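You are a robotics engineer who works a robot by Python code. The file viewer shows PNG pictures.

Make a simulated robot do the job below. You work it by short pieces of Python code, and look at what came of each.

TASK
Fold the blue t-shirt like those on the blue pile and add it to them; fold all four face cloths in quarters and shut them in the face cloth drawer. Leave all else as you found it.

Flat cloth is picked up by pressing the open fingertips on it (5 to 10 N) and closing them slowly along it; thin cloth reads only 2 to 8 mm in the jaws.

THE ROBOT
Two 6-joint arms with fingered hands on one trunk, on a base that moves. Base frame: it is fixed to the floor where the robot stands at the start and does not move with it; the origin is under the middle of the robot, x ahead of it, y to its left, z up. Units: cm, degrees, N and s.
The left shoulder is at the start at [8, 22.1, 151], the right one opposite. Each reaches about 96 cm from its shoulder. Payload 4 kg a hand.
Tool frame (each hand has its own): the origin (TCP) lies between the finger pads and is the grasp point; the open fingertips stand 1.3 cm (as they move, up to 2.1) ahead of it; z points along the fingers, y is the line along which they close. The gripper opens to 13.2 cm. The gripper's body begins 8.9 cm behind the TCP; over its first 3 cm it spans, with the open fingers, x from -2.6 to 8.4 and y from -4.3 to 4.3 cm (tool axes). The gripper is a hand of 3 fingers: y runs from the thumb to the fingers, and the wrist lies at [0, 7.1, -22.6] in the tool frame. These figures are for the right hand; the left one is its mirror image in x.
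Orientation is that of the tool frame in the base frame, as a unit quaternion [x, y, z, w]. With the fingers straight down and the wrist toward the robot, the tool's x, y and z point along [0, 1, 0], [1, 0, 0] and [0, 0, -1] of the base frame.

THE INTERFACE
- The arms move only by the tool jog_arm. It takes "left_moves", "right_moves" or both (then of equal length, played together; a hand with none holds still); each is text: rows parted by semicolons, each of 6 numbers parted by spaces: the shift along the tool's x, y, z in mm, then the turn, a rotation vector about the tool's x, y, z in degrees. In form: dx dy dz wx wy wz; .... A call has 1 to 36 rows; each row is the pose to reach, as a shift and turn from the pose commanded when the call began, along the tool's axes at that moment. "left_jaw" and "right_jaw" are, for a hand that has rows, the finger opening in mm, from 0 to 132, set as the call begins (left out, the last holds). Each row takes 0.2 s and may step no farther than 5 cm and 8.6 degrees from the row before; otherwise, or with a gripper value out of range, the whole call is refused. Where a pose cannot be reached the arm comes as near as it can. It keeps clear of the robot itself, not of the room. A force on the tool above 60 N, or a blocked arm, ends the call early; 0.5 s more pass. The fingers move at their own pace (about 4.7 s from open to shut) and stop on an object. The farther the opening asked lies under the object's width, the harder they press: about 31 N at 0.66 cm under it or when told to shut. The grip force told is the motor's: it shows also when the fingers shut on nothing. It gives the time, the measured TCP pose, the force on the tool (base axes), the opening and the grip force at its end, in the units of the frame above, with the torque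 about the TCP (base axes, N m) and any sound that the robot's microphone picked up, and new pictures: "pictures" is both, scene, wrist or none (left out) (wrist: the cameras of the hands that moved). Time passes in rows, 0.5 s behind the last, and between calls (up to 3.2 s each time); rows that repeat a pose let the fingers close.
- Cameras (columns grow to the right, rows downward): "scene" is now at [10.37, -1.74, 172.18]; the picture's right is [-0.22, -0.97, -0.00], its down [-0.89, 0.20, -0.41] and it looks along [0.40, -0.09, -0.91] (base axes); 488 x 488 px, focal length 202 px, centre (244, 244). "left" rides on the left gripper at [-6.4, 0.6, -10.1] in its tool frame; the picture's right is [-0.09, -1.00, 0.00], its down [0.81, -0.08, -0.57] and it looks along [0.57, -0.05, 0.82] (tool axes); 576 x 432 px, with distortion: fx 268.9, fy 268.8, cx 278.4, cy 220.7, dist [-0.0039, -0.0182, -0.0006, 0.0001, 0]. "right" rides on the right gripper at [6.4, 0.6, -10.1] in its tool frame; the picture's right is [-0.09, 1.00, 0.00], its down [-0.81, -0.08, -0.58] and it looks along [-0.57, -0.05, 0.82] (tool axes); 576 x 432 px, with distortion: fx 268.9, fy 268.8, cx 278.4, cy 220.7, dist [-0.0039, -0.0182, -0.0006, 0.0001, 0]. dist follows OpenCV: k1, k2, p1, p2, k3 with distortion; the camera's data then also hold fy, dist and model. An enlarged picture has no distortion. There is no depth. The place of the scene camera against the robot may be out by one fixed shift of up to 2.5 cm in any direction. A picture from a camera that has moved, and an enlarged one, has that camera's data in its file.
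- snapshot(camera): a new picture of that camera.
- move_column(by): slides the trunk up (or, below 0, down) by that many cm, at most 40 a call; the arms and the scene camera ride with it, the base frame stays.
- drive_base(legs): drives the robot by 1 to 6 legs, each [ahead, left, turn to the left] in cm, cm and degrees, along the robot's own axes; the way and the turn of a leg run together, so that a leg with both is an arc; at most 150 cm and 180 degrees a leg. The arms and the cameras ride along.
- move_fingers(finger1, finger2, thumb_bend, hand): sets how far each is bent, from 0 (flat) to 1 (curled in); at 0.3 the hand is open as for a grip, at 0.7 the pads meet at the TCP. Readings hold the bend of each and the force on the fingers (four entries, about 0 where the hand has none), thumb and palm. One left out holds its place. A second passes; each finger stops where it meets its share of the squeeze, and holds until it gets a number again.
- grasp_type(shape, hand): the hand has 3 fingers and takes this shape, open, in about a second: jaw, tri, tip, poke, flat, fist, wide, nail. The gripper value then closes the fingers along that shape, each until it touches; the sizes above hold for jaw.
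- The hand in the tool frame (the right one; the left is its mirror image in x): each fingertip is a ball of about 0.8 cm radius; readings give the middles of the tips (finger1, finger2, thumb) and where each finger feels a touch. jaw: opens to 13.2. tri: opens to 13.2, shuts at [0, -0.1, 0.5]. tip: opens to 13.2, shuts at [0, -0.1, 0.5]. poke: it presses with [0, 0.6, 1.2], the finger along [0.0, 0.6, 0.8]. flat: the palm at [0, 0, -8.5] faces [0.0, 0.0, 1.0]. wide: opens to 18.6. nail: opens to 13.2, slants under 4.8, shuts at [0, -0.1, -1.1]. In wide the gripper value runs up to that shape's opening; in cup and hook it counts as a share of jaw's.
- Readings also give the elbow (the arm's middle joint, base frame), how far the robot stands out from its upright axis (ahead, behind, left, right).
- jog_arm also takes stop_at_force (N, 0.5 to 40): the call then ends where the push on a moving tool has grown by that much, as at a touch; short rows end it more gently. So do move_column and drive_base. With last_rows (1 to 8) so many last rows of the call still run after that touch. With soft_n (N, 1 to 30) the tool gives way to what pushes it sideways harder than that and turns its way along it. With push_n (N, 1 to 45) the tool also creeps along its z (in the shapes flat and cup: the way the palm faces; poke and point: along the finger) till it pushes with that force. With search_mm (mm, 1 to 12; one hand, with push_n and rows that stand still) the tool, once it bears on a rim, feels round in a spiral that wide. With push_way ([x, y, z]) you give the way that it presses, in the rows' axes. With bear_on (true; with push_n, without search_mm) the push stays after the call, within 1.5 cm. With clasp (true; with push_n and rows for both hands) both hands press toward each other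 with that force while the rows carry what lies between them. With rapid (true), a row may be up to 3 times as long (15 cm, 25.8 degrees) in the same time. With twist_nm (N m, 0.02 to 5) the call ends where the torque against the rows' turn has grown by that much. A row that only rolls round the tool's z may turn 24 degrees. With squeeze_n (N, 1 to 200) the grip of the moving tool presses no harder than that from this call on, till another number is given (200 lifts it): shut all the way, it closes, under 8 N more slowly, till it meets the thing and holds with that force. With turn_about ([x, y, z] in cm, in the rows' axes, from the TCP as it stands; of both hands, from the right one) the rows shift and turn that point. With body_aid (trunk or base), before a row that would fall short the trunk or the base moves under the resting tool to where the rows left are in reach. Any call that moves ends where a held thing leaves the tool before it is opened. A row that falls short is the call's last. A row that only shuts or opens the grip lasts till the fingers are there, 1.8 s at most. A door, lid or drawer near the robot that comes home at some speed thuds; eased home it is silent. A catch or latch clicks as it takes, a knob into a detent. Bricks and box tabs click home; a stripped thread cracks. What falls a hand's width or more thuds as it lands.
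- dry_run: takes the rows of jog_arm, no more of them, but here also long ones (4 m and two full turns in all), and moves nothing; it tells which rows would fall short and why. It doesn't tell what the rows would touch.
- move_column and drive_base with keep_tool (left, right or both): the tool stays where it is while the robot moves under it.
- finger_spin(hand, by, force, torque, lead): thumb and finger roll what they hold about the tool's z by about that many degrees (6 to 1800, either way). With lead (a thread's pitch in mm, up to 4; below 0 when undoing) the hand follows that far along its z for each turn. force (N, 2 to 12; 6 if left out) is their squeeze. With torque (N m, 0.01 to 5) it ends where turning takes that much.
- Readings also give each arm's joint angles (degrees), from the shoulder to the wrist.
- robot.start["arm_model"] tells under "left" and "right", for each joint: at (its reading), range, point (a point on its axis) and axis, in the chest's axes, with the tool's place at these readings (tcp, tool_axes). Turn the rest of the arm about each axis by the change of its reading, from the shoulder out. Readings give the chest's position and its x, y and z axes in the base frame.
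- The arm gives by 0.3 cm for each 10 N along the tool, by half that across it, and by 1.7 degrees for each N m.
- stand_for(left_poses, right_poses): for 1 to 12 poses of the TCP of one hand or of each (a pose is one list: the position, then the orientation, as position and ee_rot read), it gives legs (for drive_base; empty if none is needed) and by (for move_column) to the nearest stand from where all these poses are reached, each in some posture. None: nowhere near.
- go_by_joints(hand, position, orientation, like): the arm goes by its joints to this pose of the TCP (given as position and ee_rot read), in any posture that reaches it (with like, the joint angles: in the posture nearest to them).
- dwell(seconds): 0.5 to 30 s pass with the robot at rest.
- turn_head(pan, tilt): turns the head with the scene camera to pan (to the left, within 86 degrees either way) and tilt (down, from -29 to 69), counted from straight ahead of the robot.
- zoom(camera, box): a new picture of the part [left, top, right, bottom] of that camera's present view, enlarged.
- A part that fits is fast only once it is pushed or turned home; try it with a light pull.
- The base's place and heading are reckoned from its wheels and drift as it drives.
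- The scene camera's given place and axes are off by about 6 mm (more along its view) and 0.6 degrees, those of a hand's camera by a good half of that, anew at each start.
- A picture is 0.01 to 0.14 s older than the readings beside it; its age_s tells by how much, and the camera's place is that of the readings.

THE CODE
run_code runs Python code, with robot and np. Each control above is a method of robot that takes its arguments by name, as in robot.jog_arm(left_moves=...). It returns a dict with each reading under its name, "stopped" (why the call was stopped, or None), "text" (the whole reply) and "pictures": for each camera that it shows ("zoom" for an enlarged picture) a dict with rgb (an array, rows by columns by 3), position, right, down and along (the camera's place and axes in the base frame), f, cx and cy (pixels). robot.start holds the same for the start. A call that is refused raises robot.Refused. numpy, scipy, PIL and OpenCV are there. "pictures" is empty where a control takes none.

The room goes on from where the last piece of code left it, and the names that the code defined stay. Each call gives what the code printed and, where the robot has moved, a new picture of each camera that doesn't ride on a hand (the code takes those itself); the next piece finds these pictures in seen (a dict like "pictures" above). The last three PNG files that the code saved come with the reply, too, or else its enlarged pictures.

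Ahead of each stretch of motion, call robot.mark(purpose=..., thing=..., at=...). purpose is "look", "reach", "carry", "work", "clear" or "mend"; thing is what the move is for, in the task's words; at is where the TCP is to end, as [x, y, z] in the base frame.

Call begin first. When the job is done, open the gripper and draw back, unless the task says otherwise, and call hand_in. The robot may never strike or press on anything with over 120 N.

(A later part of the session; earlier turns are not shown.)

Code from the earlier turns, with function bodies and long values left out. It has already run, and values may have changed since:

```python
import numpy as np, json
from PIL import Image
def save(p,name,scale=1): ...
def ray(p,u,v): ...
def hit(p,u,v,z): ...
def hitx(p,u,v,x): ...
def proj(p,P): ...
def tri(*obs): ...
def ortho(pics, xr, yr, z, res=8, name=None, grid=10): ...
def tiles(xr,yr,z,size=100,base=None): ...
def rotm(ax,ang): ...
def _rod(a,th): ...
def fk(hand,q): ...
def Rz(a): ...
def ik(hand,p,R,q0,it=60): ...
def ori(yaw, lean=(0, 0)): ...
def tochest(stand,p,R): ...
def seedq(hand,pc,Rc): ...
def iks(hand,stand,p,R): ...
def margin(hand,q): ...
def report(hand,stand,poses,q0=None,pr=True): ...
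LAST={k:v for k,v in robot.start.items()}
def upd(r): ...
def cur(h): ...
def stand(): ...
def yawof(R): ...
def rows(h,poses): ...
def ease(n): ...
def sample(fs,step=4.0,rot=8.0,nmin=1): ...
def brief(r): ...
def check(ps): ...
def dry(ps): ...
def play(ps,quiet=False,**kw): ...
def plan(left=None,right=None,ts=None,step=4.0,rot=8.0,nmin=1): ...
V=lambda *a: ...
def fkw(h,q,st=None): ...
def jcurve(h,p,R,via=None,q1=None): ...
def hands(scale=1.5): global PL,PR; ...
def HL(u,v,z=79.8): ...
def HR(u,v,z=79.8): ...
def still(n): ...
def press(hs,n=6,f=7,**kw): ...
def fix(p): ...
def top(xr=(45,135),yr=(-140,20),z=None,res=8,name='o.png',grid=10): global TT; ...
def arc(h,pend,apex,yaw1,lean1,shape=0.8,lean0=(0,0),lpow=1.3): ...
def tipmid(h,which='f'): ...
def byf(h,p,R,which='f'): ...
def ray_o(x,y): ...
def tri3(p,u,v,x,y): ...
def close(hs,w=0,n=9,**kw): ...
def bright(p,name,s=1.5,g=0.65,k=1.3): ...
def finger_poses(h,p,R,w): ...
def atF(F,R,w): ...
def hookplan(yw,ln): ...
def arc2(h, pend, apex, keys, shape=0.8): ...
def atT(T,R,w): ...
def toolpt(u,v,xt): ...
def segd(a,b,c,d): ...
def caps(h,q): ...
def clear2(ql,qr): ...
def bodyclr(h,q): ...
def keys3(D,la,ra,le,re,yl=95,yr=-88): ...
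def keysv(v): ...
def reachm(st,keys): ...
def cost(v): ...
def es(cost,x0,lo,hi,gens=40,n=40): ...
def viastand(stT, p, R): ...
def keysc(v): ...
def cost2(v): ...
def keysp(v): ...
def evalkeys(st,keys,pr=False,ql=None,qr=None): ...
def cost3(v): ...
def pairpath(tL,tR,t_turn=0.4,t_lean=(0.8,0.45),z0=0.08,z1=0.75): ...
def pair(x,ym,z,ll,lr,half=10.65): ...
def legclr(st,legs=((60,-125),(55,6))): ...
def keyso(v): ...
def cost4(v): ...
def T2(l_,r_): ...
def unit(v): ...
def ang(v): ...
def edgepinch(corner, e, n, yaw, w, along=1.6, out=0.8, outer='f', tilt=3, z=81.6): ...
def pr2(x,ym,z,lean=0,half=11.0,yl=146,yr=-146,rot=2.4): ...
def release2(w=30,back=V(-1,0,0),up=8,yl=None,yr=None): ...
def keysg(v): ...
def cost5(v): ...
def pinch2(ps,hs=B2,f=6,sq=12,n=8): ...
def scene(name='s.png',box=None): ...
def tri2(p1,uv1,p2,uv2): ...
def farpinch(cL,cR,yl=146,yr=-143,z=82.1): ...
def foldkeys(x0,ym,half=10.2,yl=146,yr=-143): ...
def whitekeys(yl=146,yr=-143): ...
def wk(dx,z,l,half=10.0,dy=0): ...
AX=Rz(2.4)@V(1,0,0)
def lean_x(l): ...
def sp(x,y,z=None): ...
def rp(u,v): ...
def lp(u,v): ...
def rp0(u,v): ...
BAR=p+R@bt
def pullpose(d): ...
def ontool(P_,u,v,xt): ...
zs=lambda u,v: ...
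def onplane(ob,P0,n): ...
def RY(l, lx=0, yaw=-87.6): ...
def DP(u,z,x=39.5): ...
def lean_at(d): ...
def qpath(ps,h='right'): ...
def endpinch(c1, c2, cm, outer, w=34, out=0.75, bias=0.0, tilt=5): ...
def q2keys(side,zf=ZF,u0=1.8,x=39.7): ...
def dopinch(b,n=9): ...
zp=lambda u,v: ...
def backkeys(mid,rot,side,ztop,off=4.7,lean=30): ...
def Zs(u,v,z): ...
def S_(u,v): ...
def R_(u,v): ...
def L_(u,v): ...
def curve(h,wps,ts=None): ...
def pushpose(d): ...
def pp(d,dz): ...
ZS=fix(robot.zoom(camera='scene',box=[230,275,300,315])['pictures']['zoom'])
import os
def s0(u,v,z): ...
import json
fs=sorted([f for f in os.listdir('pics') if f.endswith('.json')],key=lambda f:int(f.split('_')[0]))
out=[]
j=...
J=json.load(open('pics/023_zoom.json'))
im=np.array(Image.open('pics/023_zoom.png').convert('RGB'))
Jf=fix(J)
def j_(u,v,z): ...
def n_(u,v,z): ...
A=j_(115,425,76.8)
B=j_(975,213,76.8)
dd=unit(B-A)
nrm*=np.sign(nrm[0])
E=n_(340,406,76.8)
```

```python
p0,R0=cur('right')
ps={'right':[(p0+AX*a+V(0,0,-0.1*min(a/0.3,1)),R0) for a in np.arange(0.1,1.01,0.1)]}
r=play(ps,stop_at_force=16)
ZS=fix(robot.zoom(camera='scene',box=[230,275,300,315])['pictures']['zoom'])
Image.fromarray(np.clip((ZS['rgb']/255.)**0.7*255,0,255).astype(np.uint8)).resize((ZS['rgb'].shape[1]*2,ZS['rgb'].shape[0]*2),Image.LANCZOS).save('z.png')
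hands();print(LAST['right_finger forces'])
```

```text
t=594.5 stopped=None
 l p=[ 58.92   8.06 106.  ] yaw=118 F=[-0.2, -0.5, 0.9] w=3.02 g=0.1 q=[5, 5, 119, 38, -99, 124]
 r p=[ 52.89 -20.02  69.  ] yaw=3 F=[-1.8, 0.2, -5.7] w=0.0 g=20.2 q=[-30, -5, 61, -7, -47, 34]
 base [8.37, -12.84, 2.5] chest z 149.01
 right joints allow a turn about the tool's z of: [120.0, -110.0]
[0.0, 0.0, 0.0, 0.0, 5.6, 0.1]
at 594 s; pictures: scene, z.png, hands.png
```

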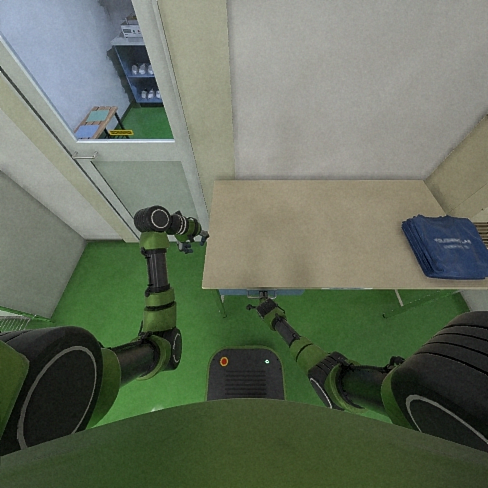

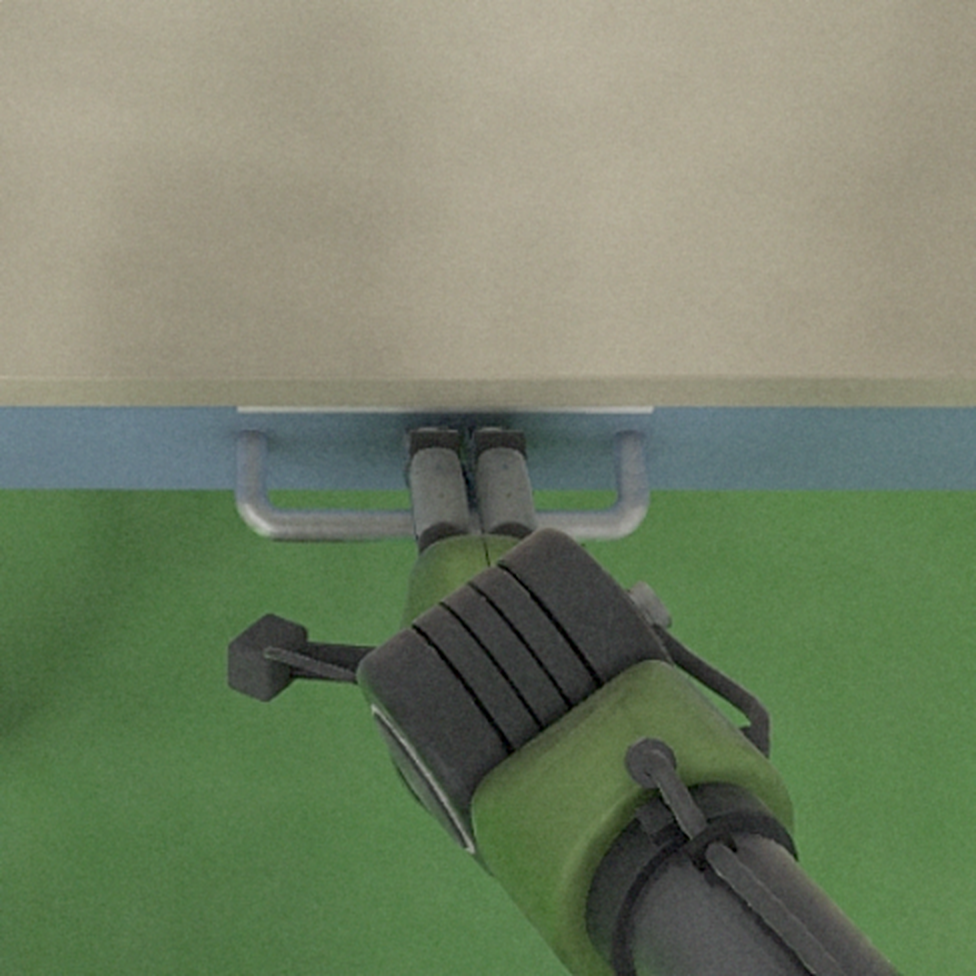

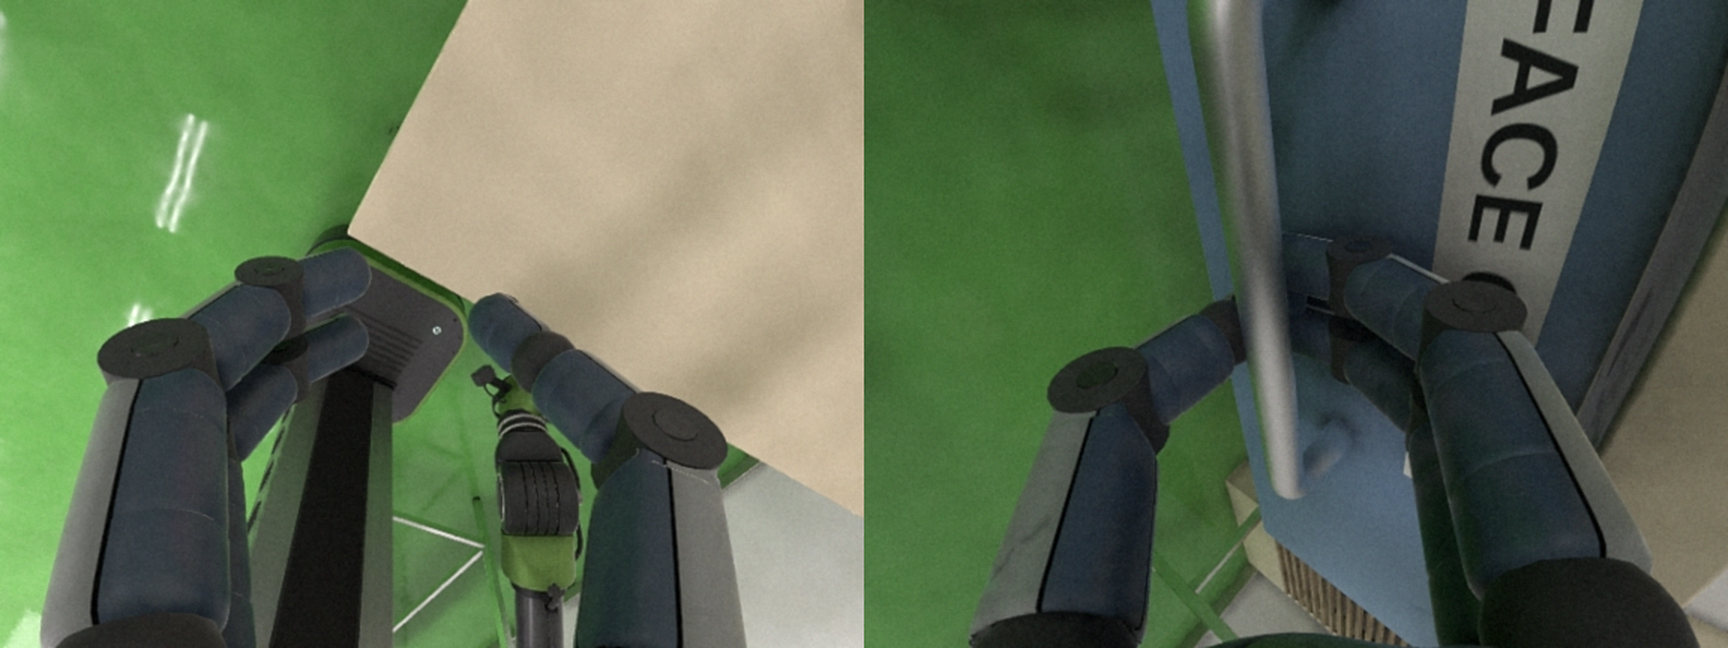

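```python
print('now: bar',[round(float((n_(340,406,76.8)-n_(u,v,70.03))@AX),2) for u,v in [(300,526),(580,526)]],'panel low',[round(float((n_(340,406,76.8)-n_(u,v,63.5))@AX),2) for u,v in [(100,488),(800,490)]])
robot.mark(purpose='clear',thing='face cloth drawer handle',at=[46.3,-20.3,73.9])
rowsT=[(0,-1,-3),(0,-2.3,-7),(0,-3.2,-10),(0,-3.5,-11),(0,-3.5,-12),(0,-3.5,-13.5),(0,-3.5,-17),(0,-3.5,-24),(0,-3.5,-33),(0,-3.5,-45),(0,-3.5,-62),(0,-3.5,-82)]
txt='; '.join('%g %g %g 0 0 0'%r_ for r_ in rowsT)
d=robot.dry_run(right_moves=txt);print(d['text'][:200])
r=upd(robot.jog_arm(right_moves=txt,right_jaw=25));brief(r)
ZS=fix(robot.zoom(camera='scene',box=[230,275,300,315])['pictures']['zoom'])
Image.fromarray(np.clip((ZS['rgb']/255.)**0.7*255,0,255).astype(np.uint8)).resize((ZS['rgb'].shape[1]*2,ZS['rgb'].shape[0]*2),Image.LANCZOS).save('z.png')
hands()
```

```text
now: bar [2.15, 2.14] panel low [-1.35, -1.29]
every row is in reach
right fingertips at the last pose, as now bent (base frame): [[46.9, -19.0, 74.1], [47.0, -21.4, 74.1], [46.6, -20.2, 73.9]]
t=597.3 stopped=None
 l p=[ 58.89   8.03 106.02] yaw=118 F=[-0.1, -0.1, 0.4] w=3.02 g=0.1 q=[5, 5, 119, 38, -99, 124]
 r p=[ 46.53 -20.2   74.16] yaw=3 F=[1.9, 0.6, -0.6] w=2.58 g=0.2 q=[-39, -18, 83, -8, -57, 42]
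 base [8.37, -12.84, 2.5] chest z 149.01
 right joints allow a turn about the tool's z of: [80.0, -230.0]
at 597 s; pictures: scene, z.png, hands.png
```

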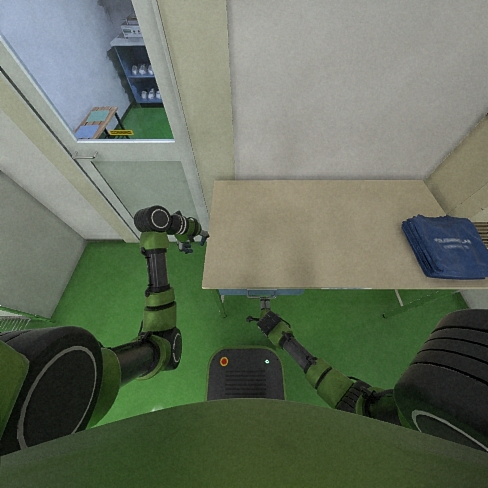

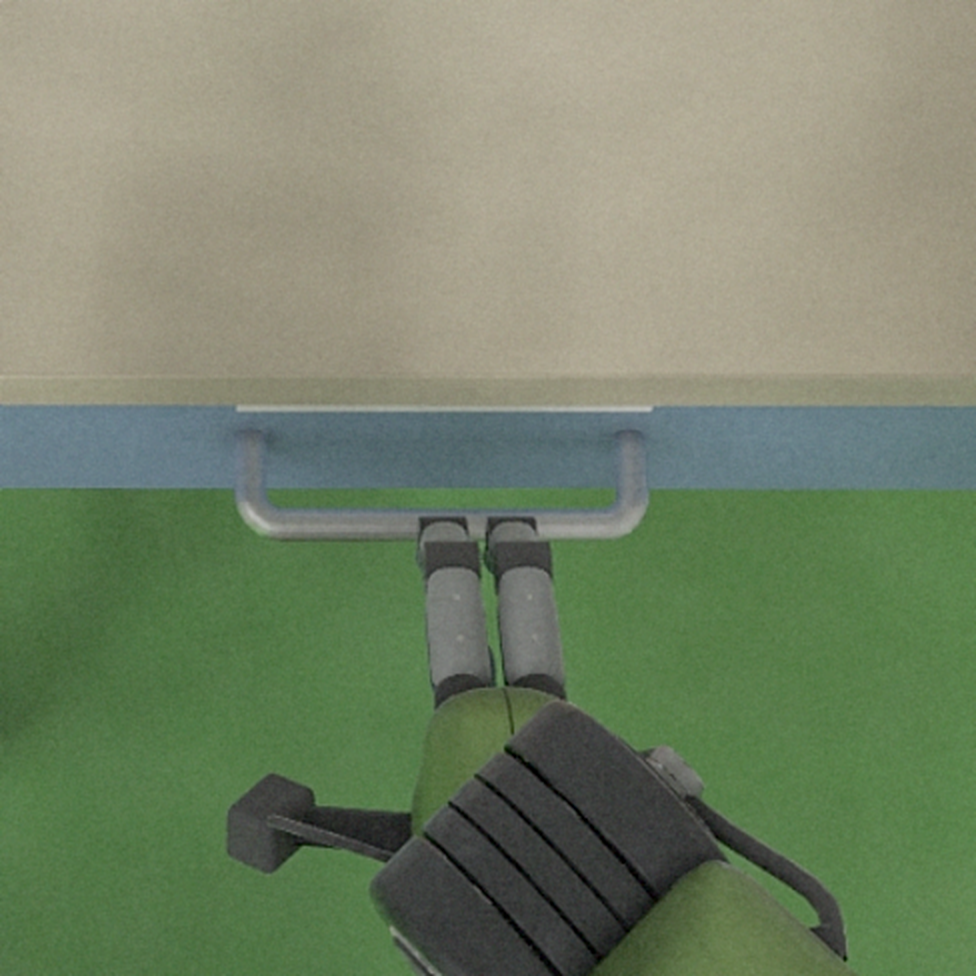

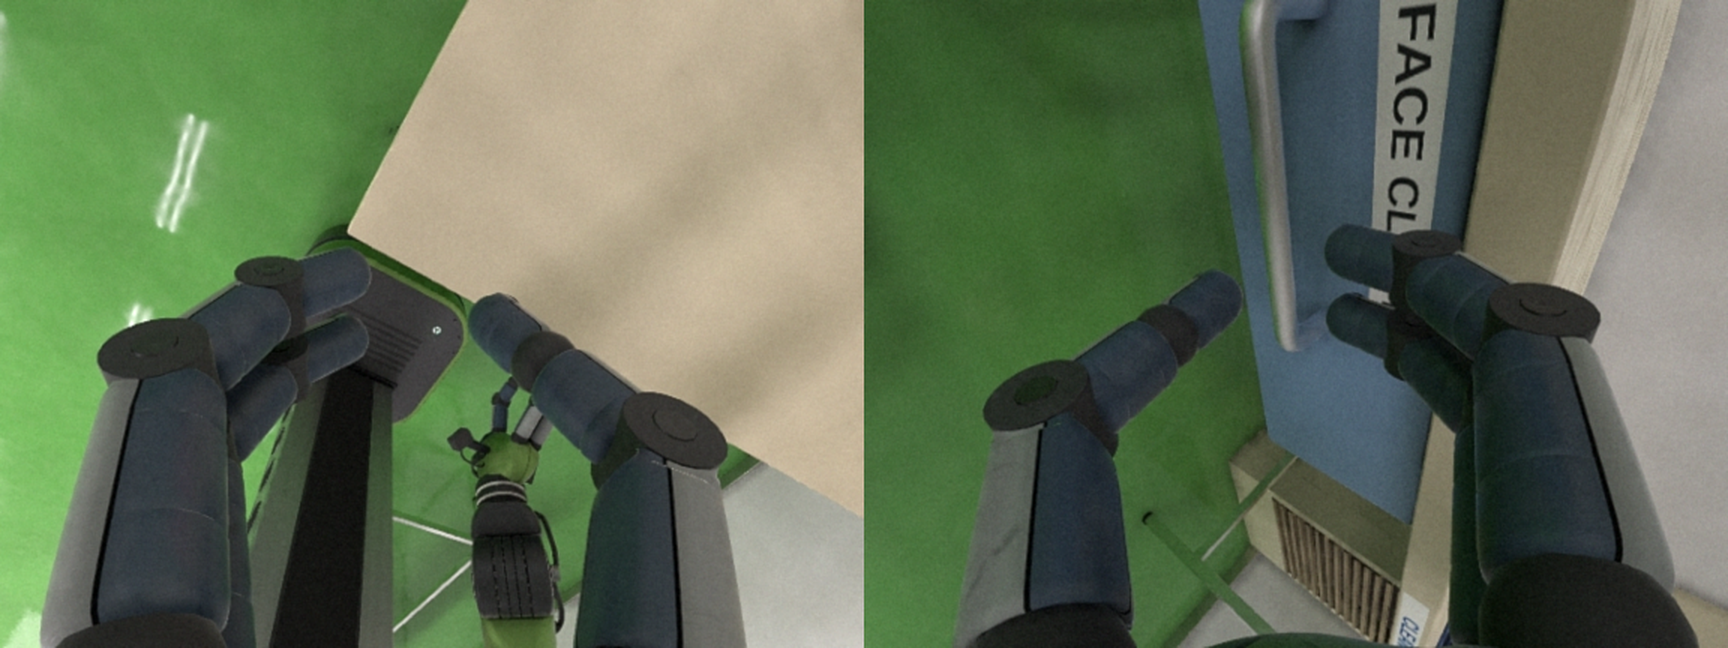

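```python
pl_,Rl_=cur('left')
KR=[(V(41,-25,80.5),ori(0,lean_x(42))),(V(38,-32,87),ori(-4,lean_x(32)))]
KL=[(V(52,10.5,105),Rl_),(V(45,13,103),Rl_)]
ps=plan(left=KL,right=KR,step=2.0,rot=5);print(len(ps['right']));d=dry(ps)
if 'every row' in d['text']:
    robot.mark(purpose='clear',thing='face cloth drawer',at=[38,-32,87])
    r=play(ps,right_jaw=90,left_jaw=90)
    ZS=fix(robot.zoom(camera='scene',box=[388,195,488,295])['pictures']['zoom'])
    Image.fromarray(np.clip((ZS['rgb']/255.)**0.7*255,0,255).astype(np.uint8)).resize((900,900),Image.LANCZOS).save('z.png')
    scene('s.png',[190,130,488,428]);hands()
```

```text
12
dry: every row is in reach
left fingertips at the last pose, as now bent (base frame): [[45.1, 15.6, 102.5], [43.0, 14.4, 102.2], [46.2, 10.9, 102.7]]
right fingertips at the last pose, as now bent (base frame): [[40.0, -30.9, 87.7], [39.8, -33.3, 87.6], [36.3, -31.8, 85.5]]
t=600.3 stopped=None
 l p=[ 44.99  13.02 103.01] yaw=118 F=[-0.2, -0.5, 1.1] w=9.1 g=0.1 q=[20, -16, 134, 44, -104, 110]
 r p=[ 37.88 -31.95  87.08] yaw=-5 F=[1.2, -0.1, -0.8] w=9.0 g=0.0 q=[-5, -37, 122, 5, -92, 10]
 base [8.37, -12.84, 2.5] chest z 149.01
 left joints allow a turn about the tool's z of: [10.0, -60.0] | right joints allow a turn about the tool's z of: [30.0, -190.0]
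at 600 s; pictures: scene, z.png, s.png, hands.png
```

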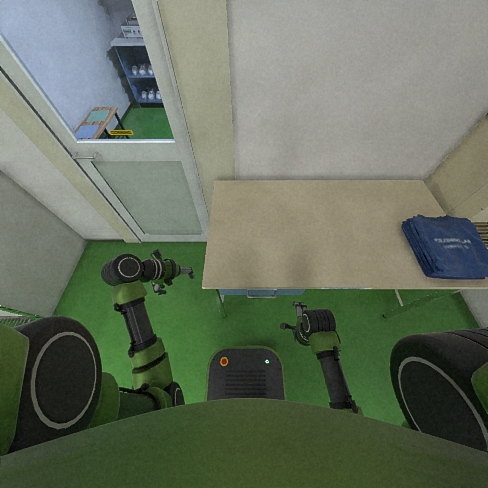

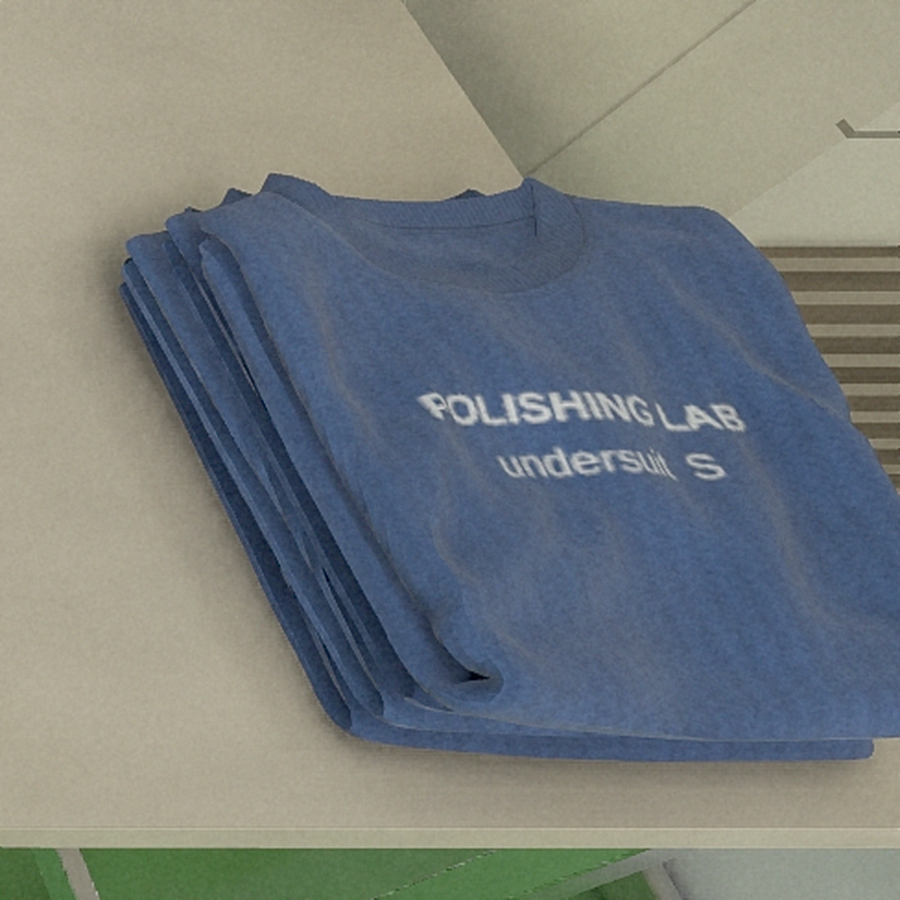

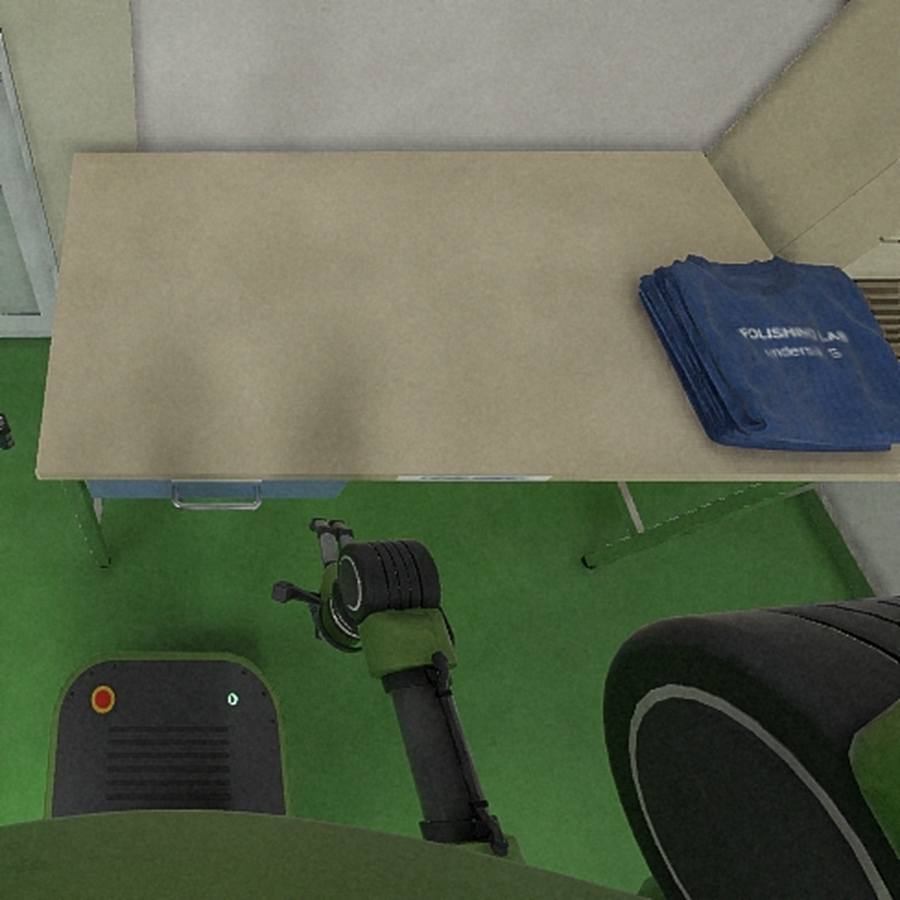

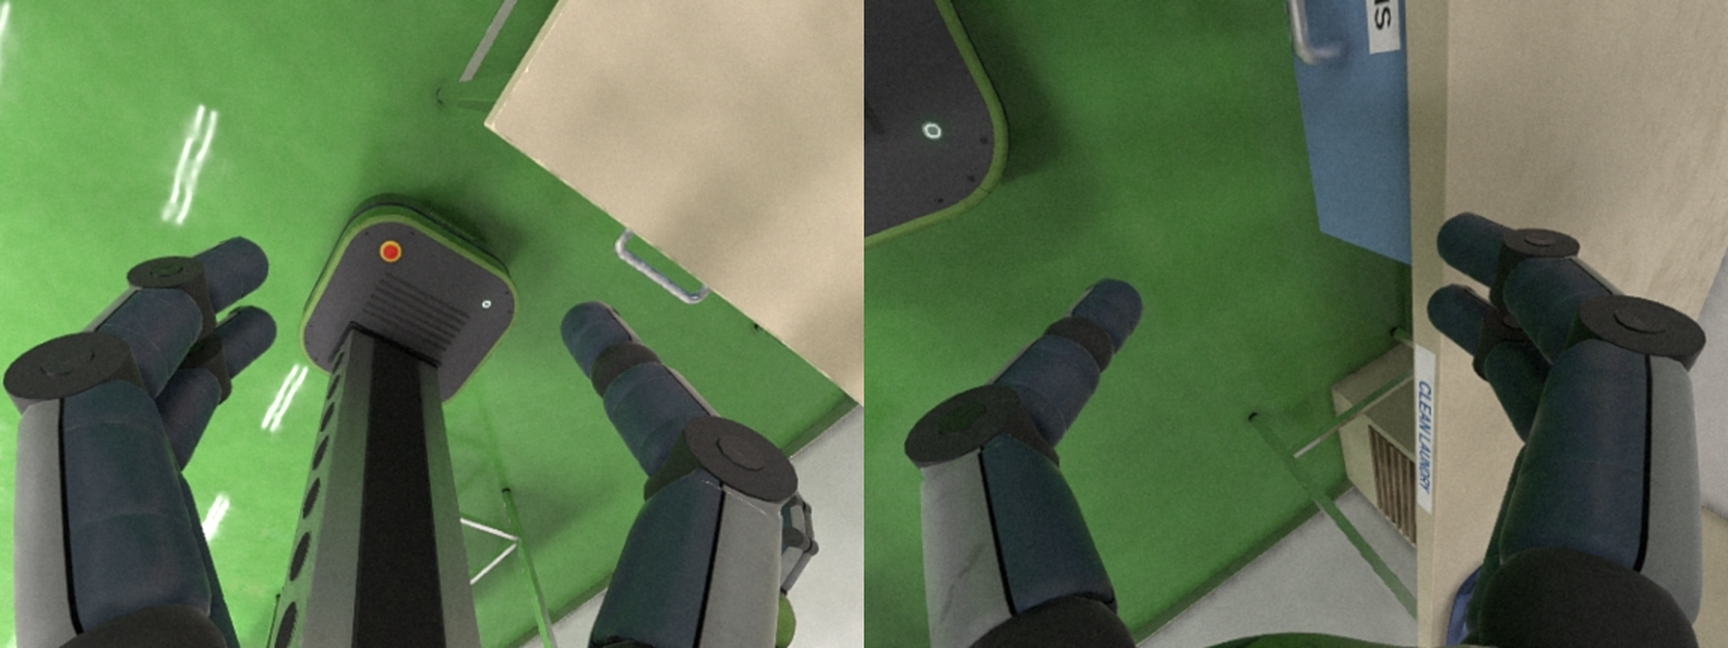

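Request:
hand_in()

```text
Handed in.
```

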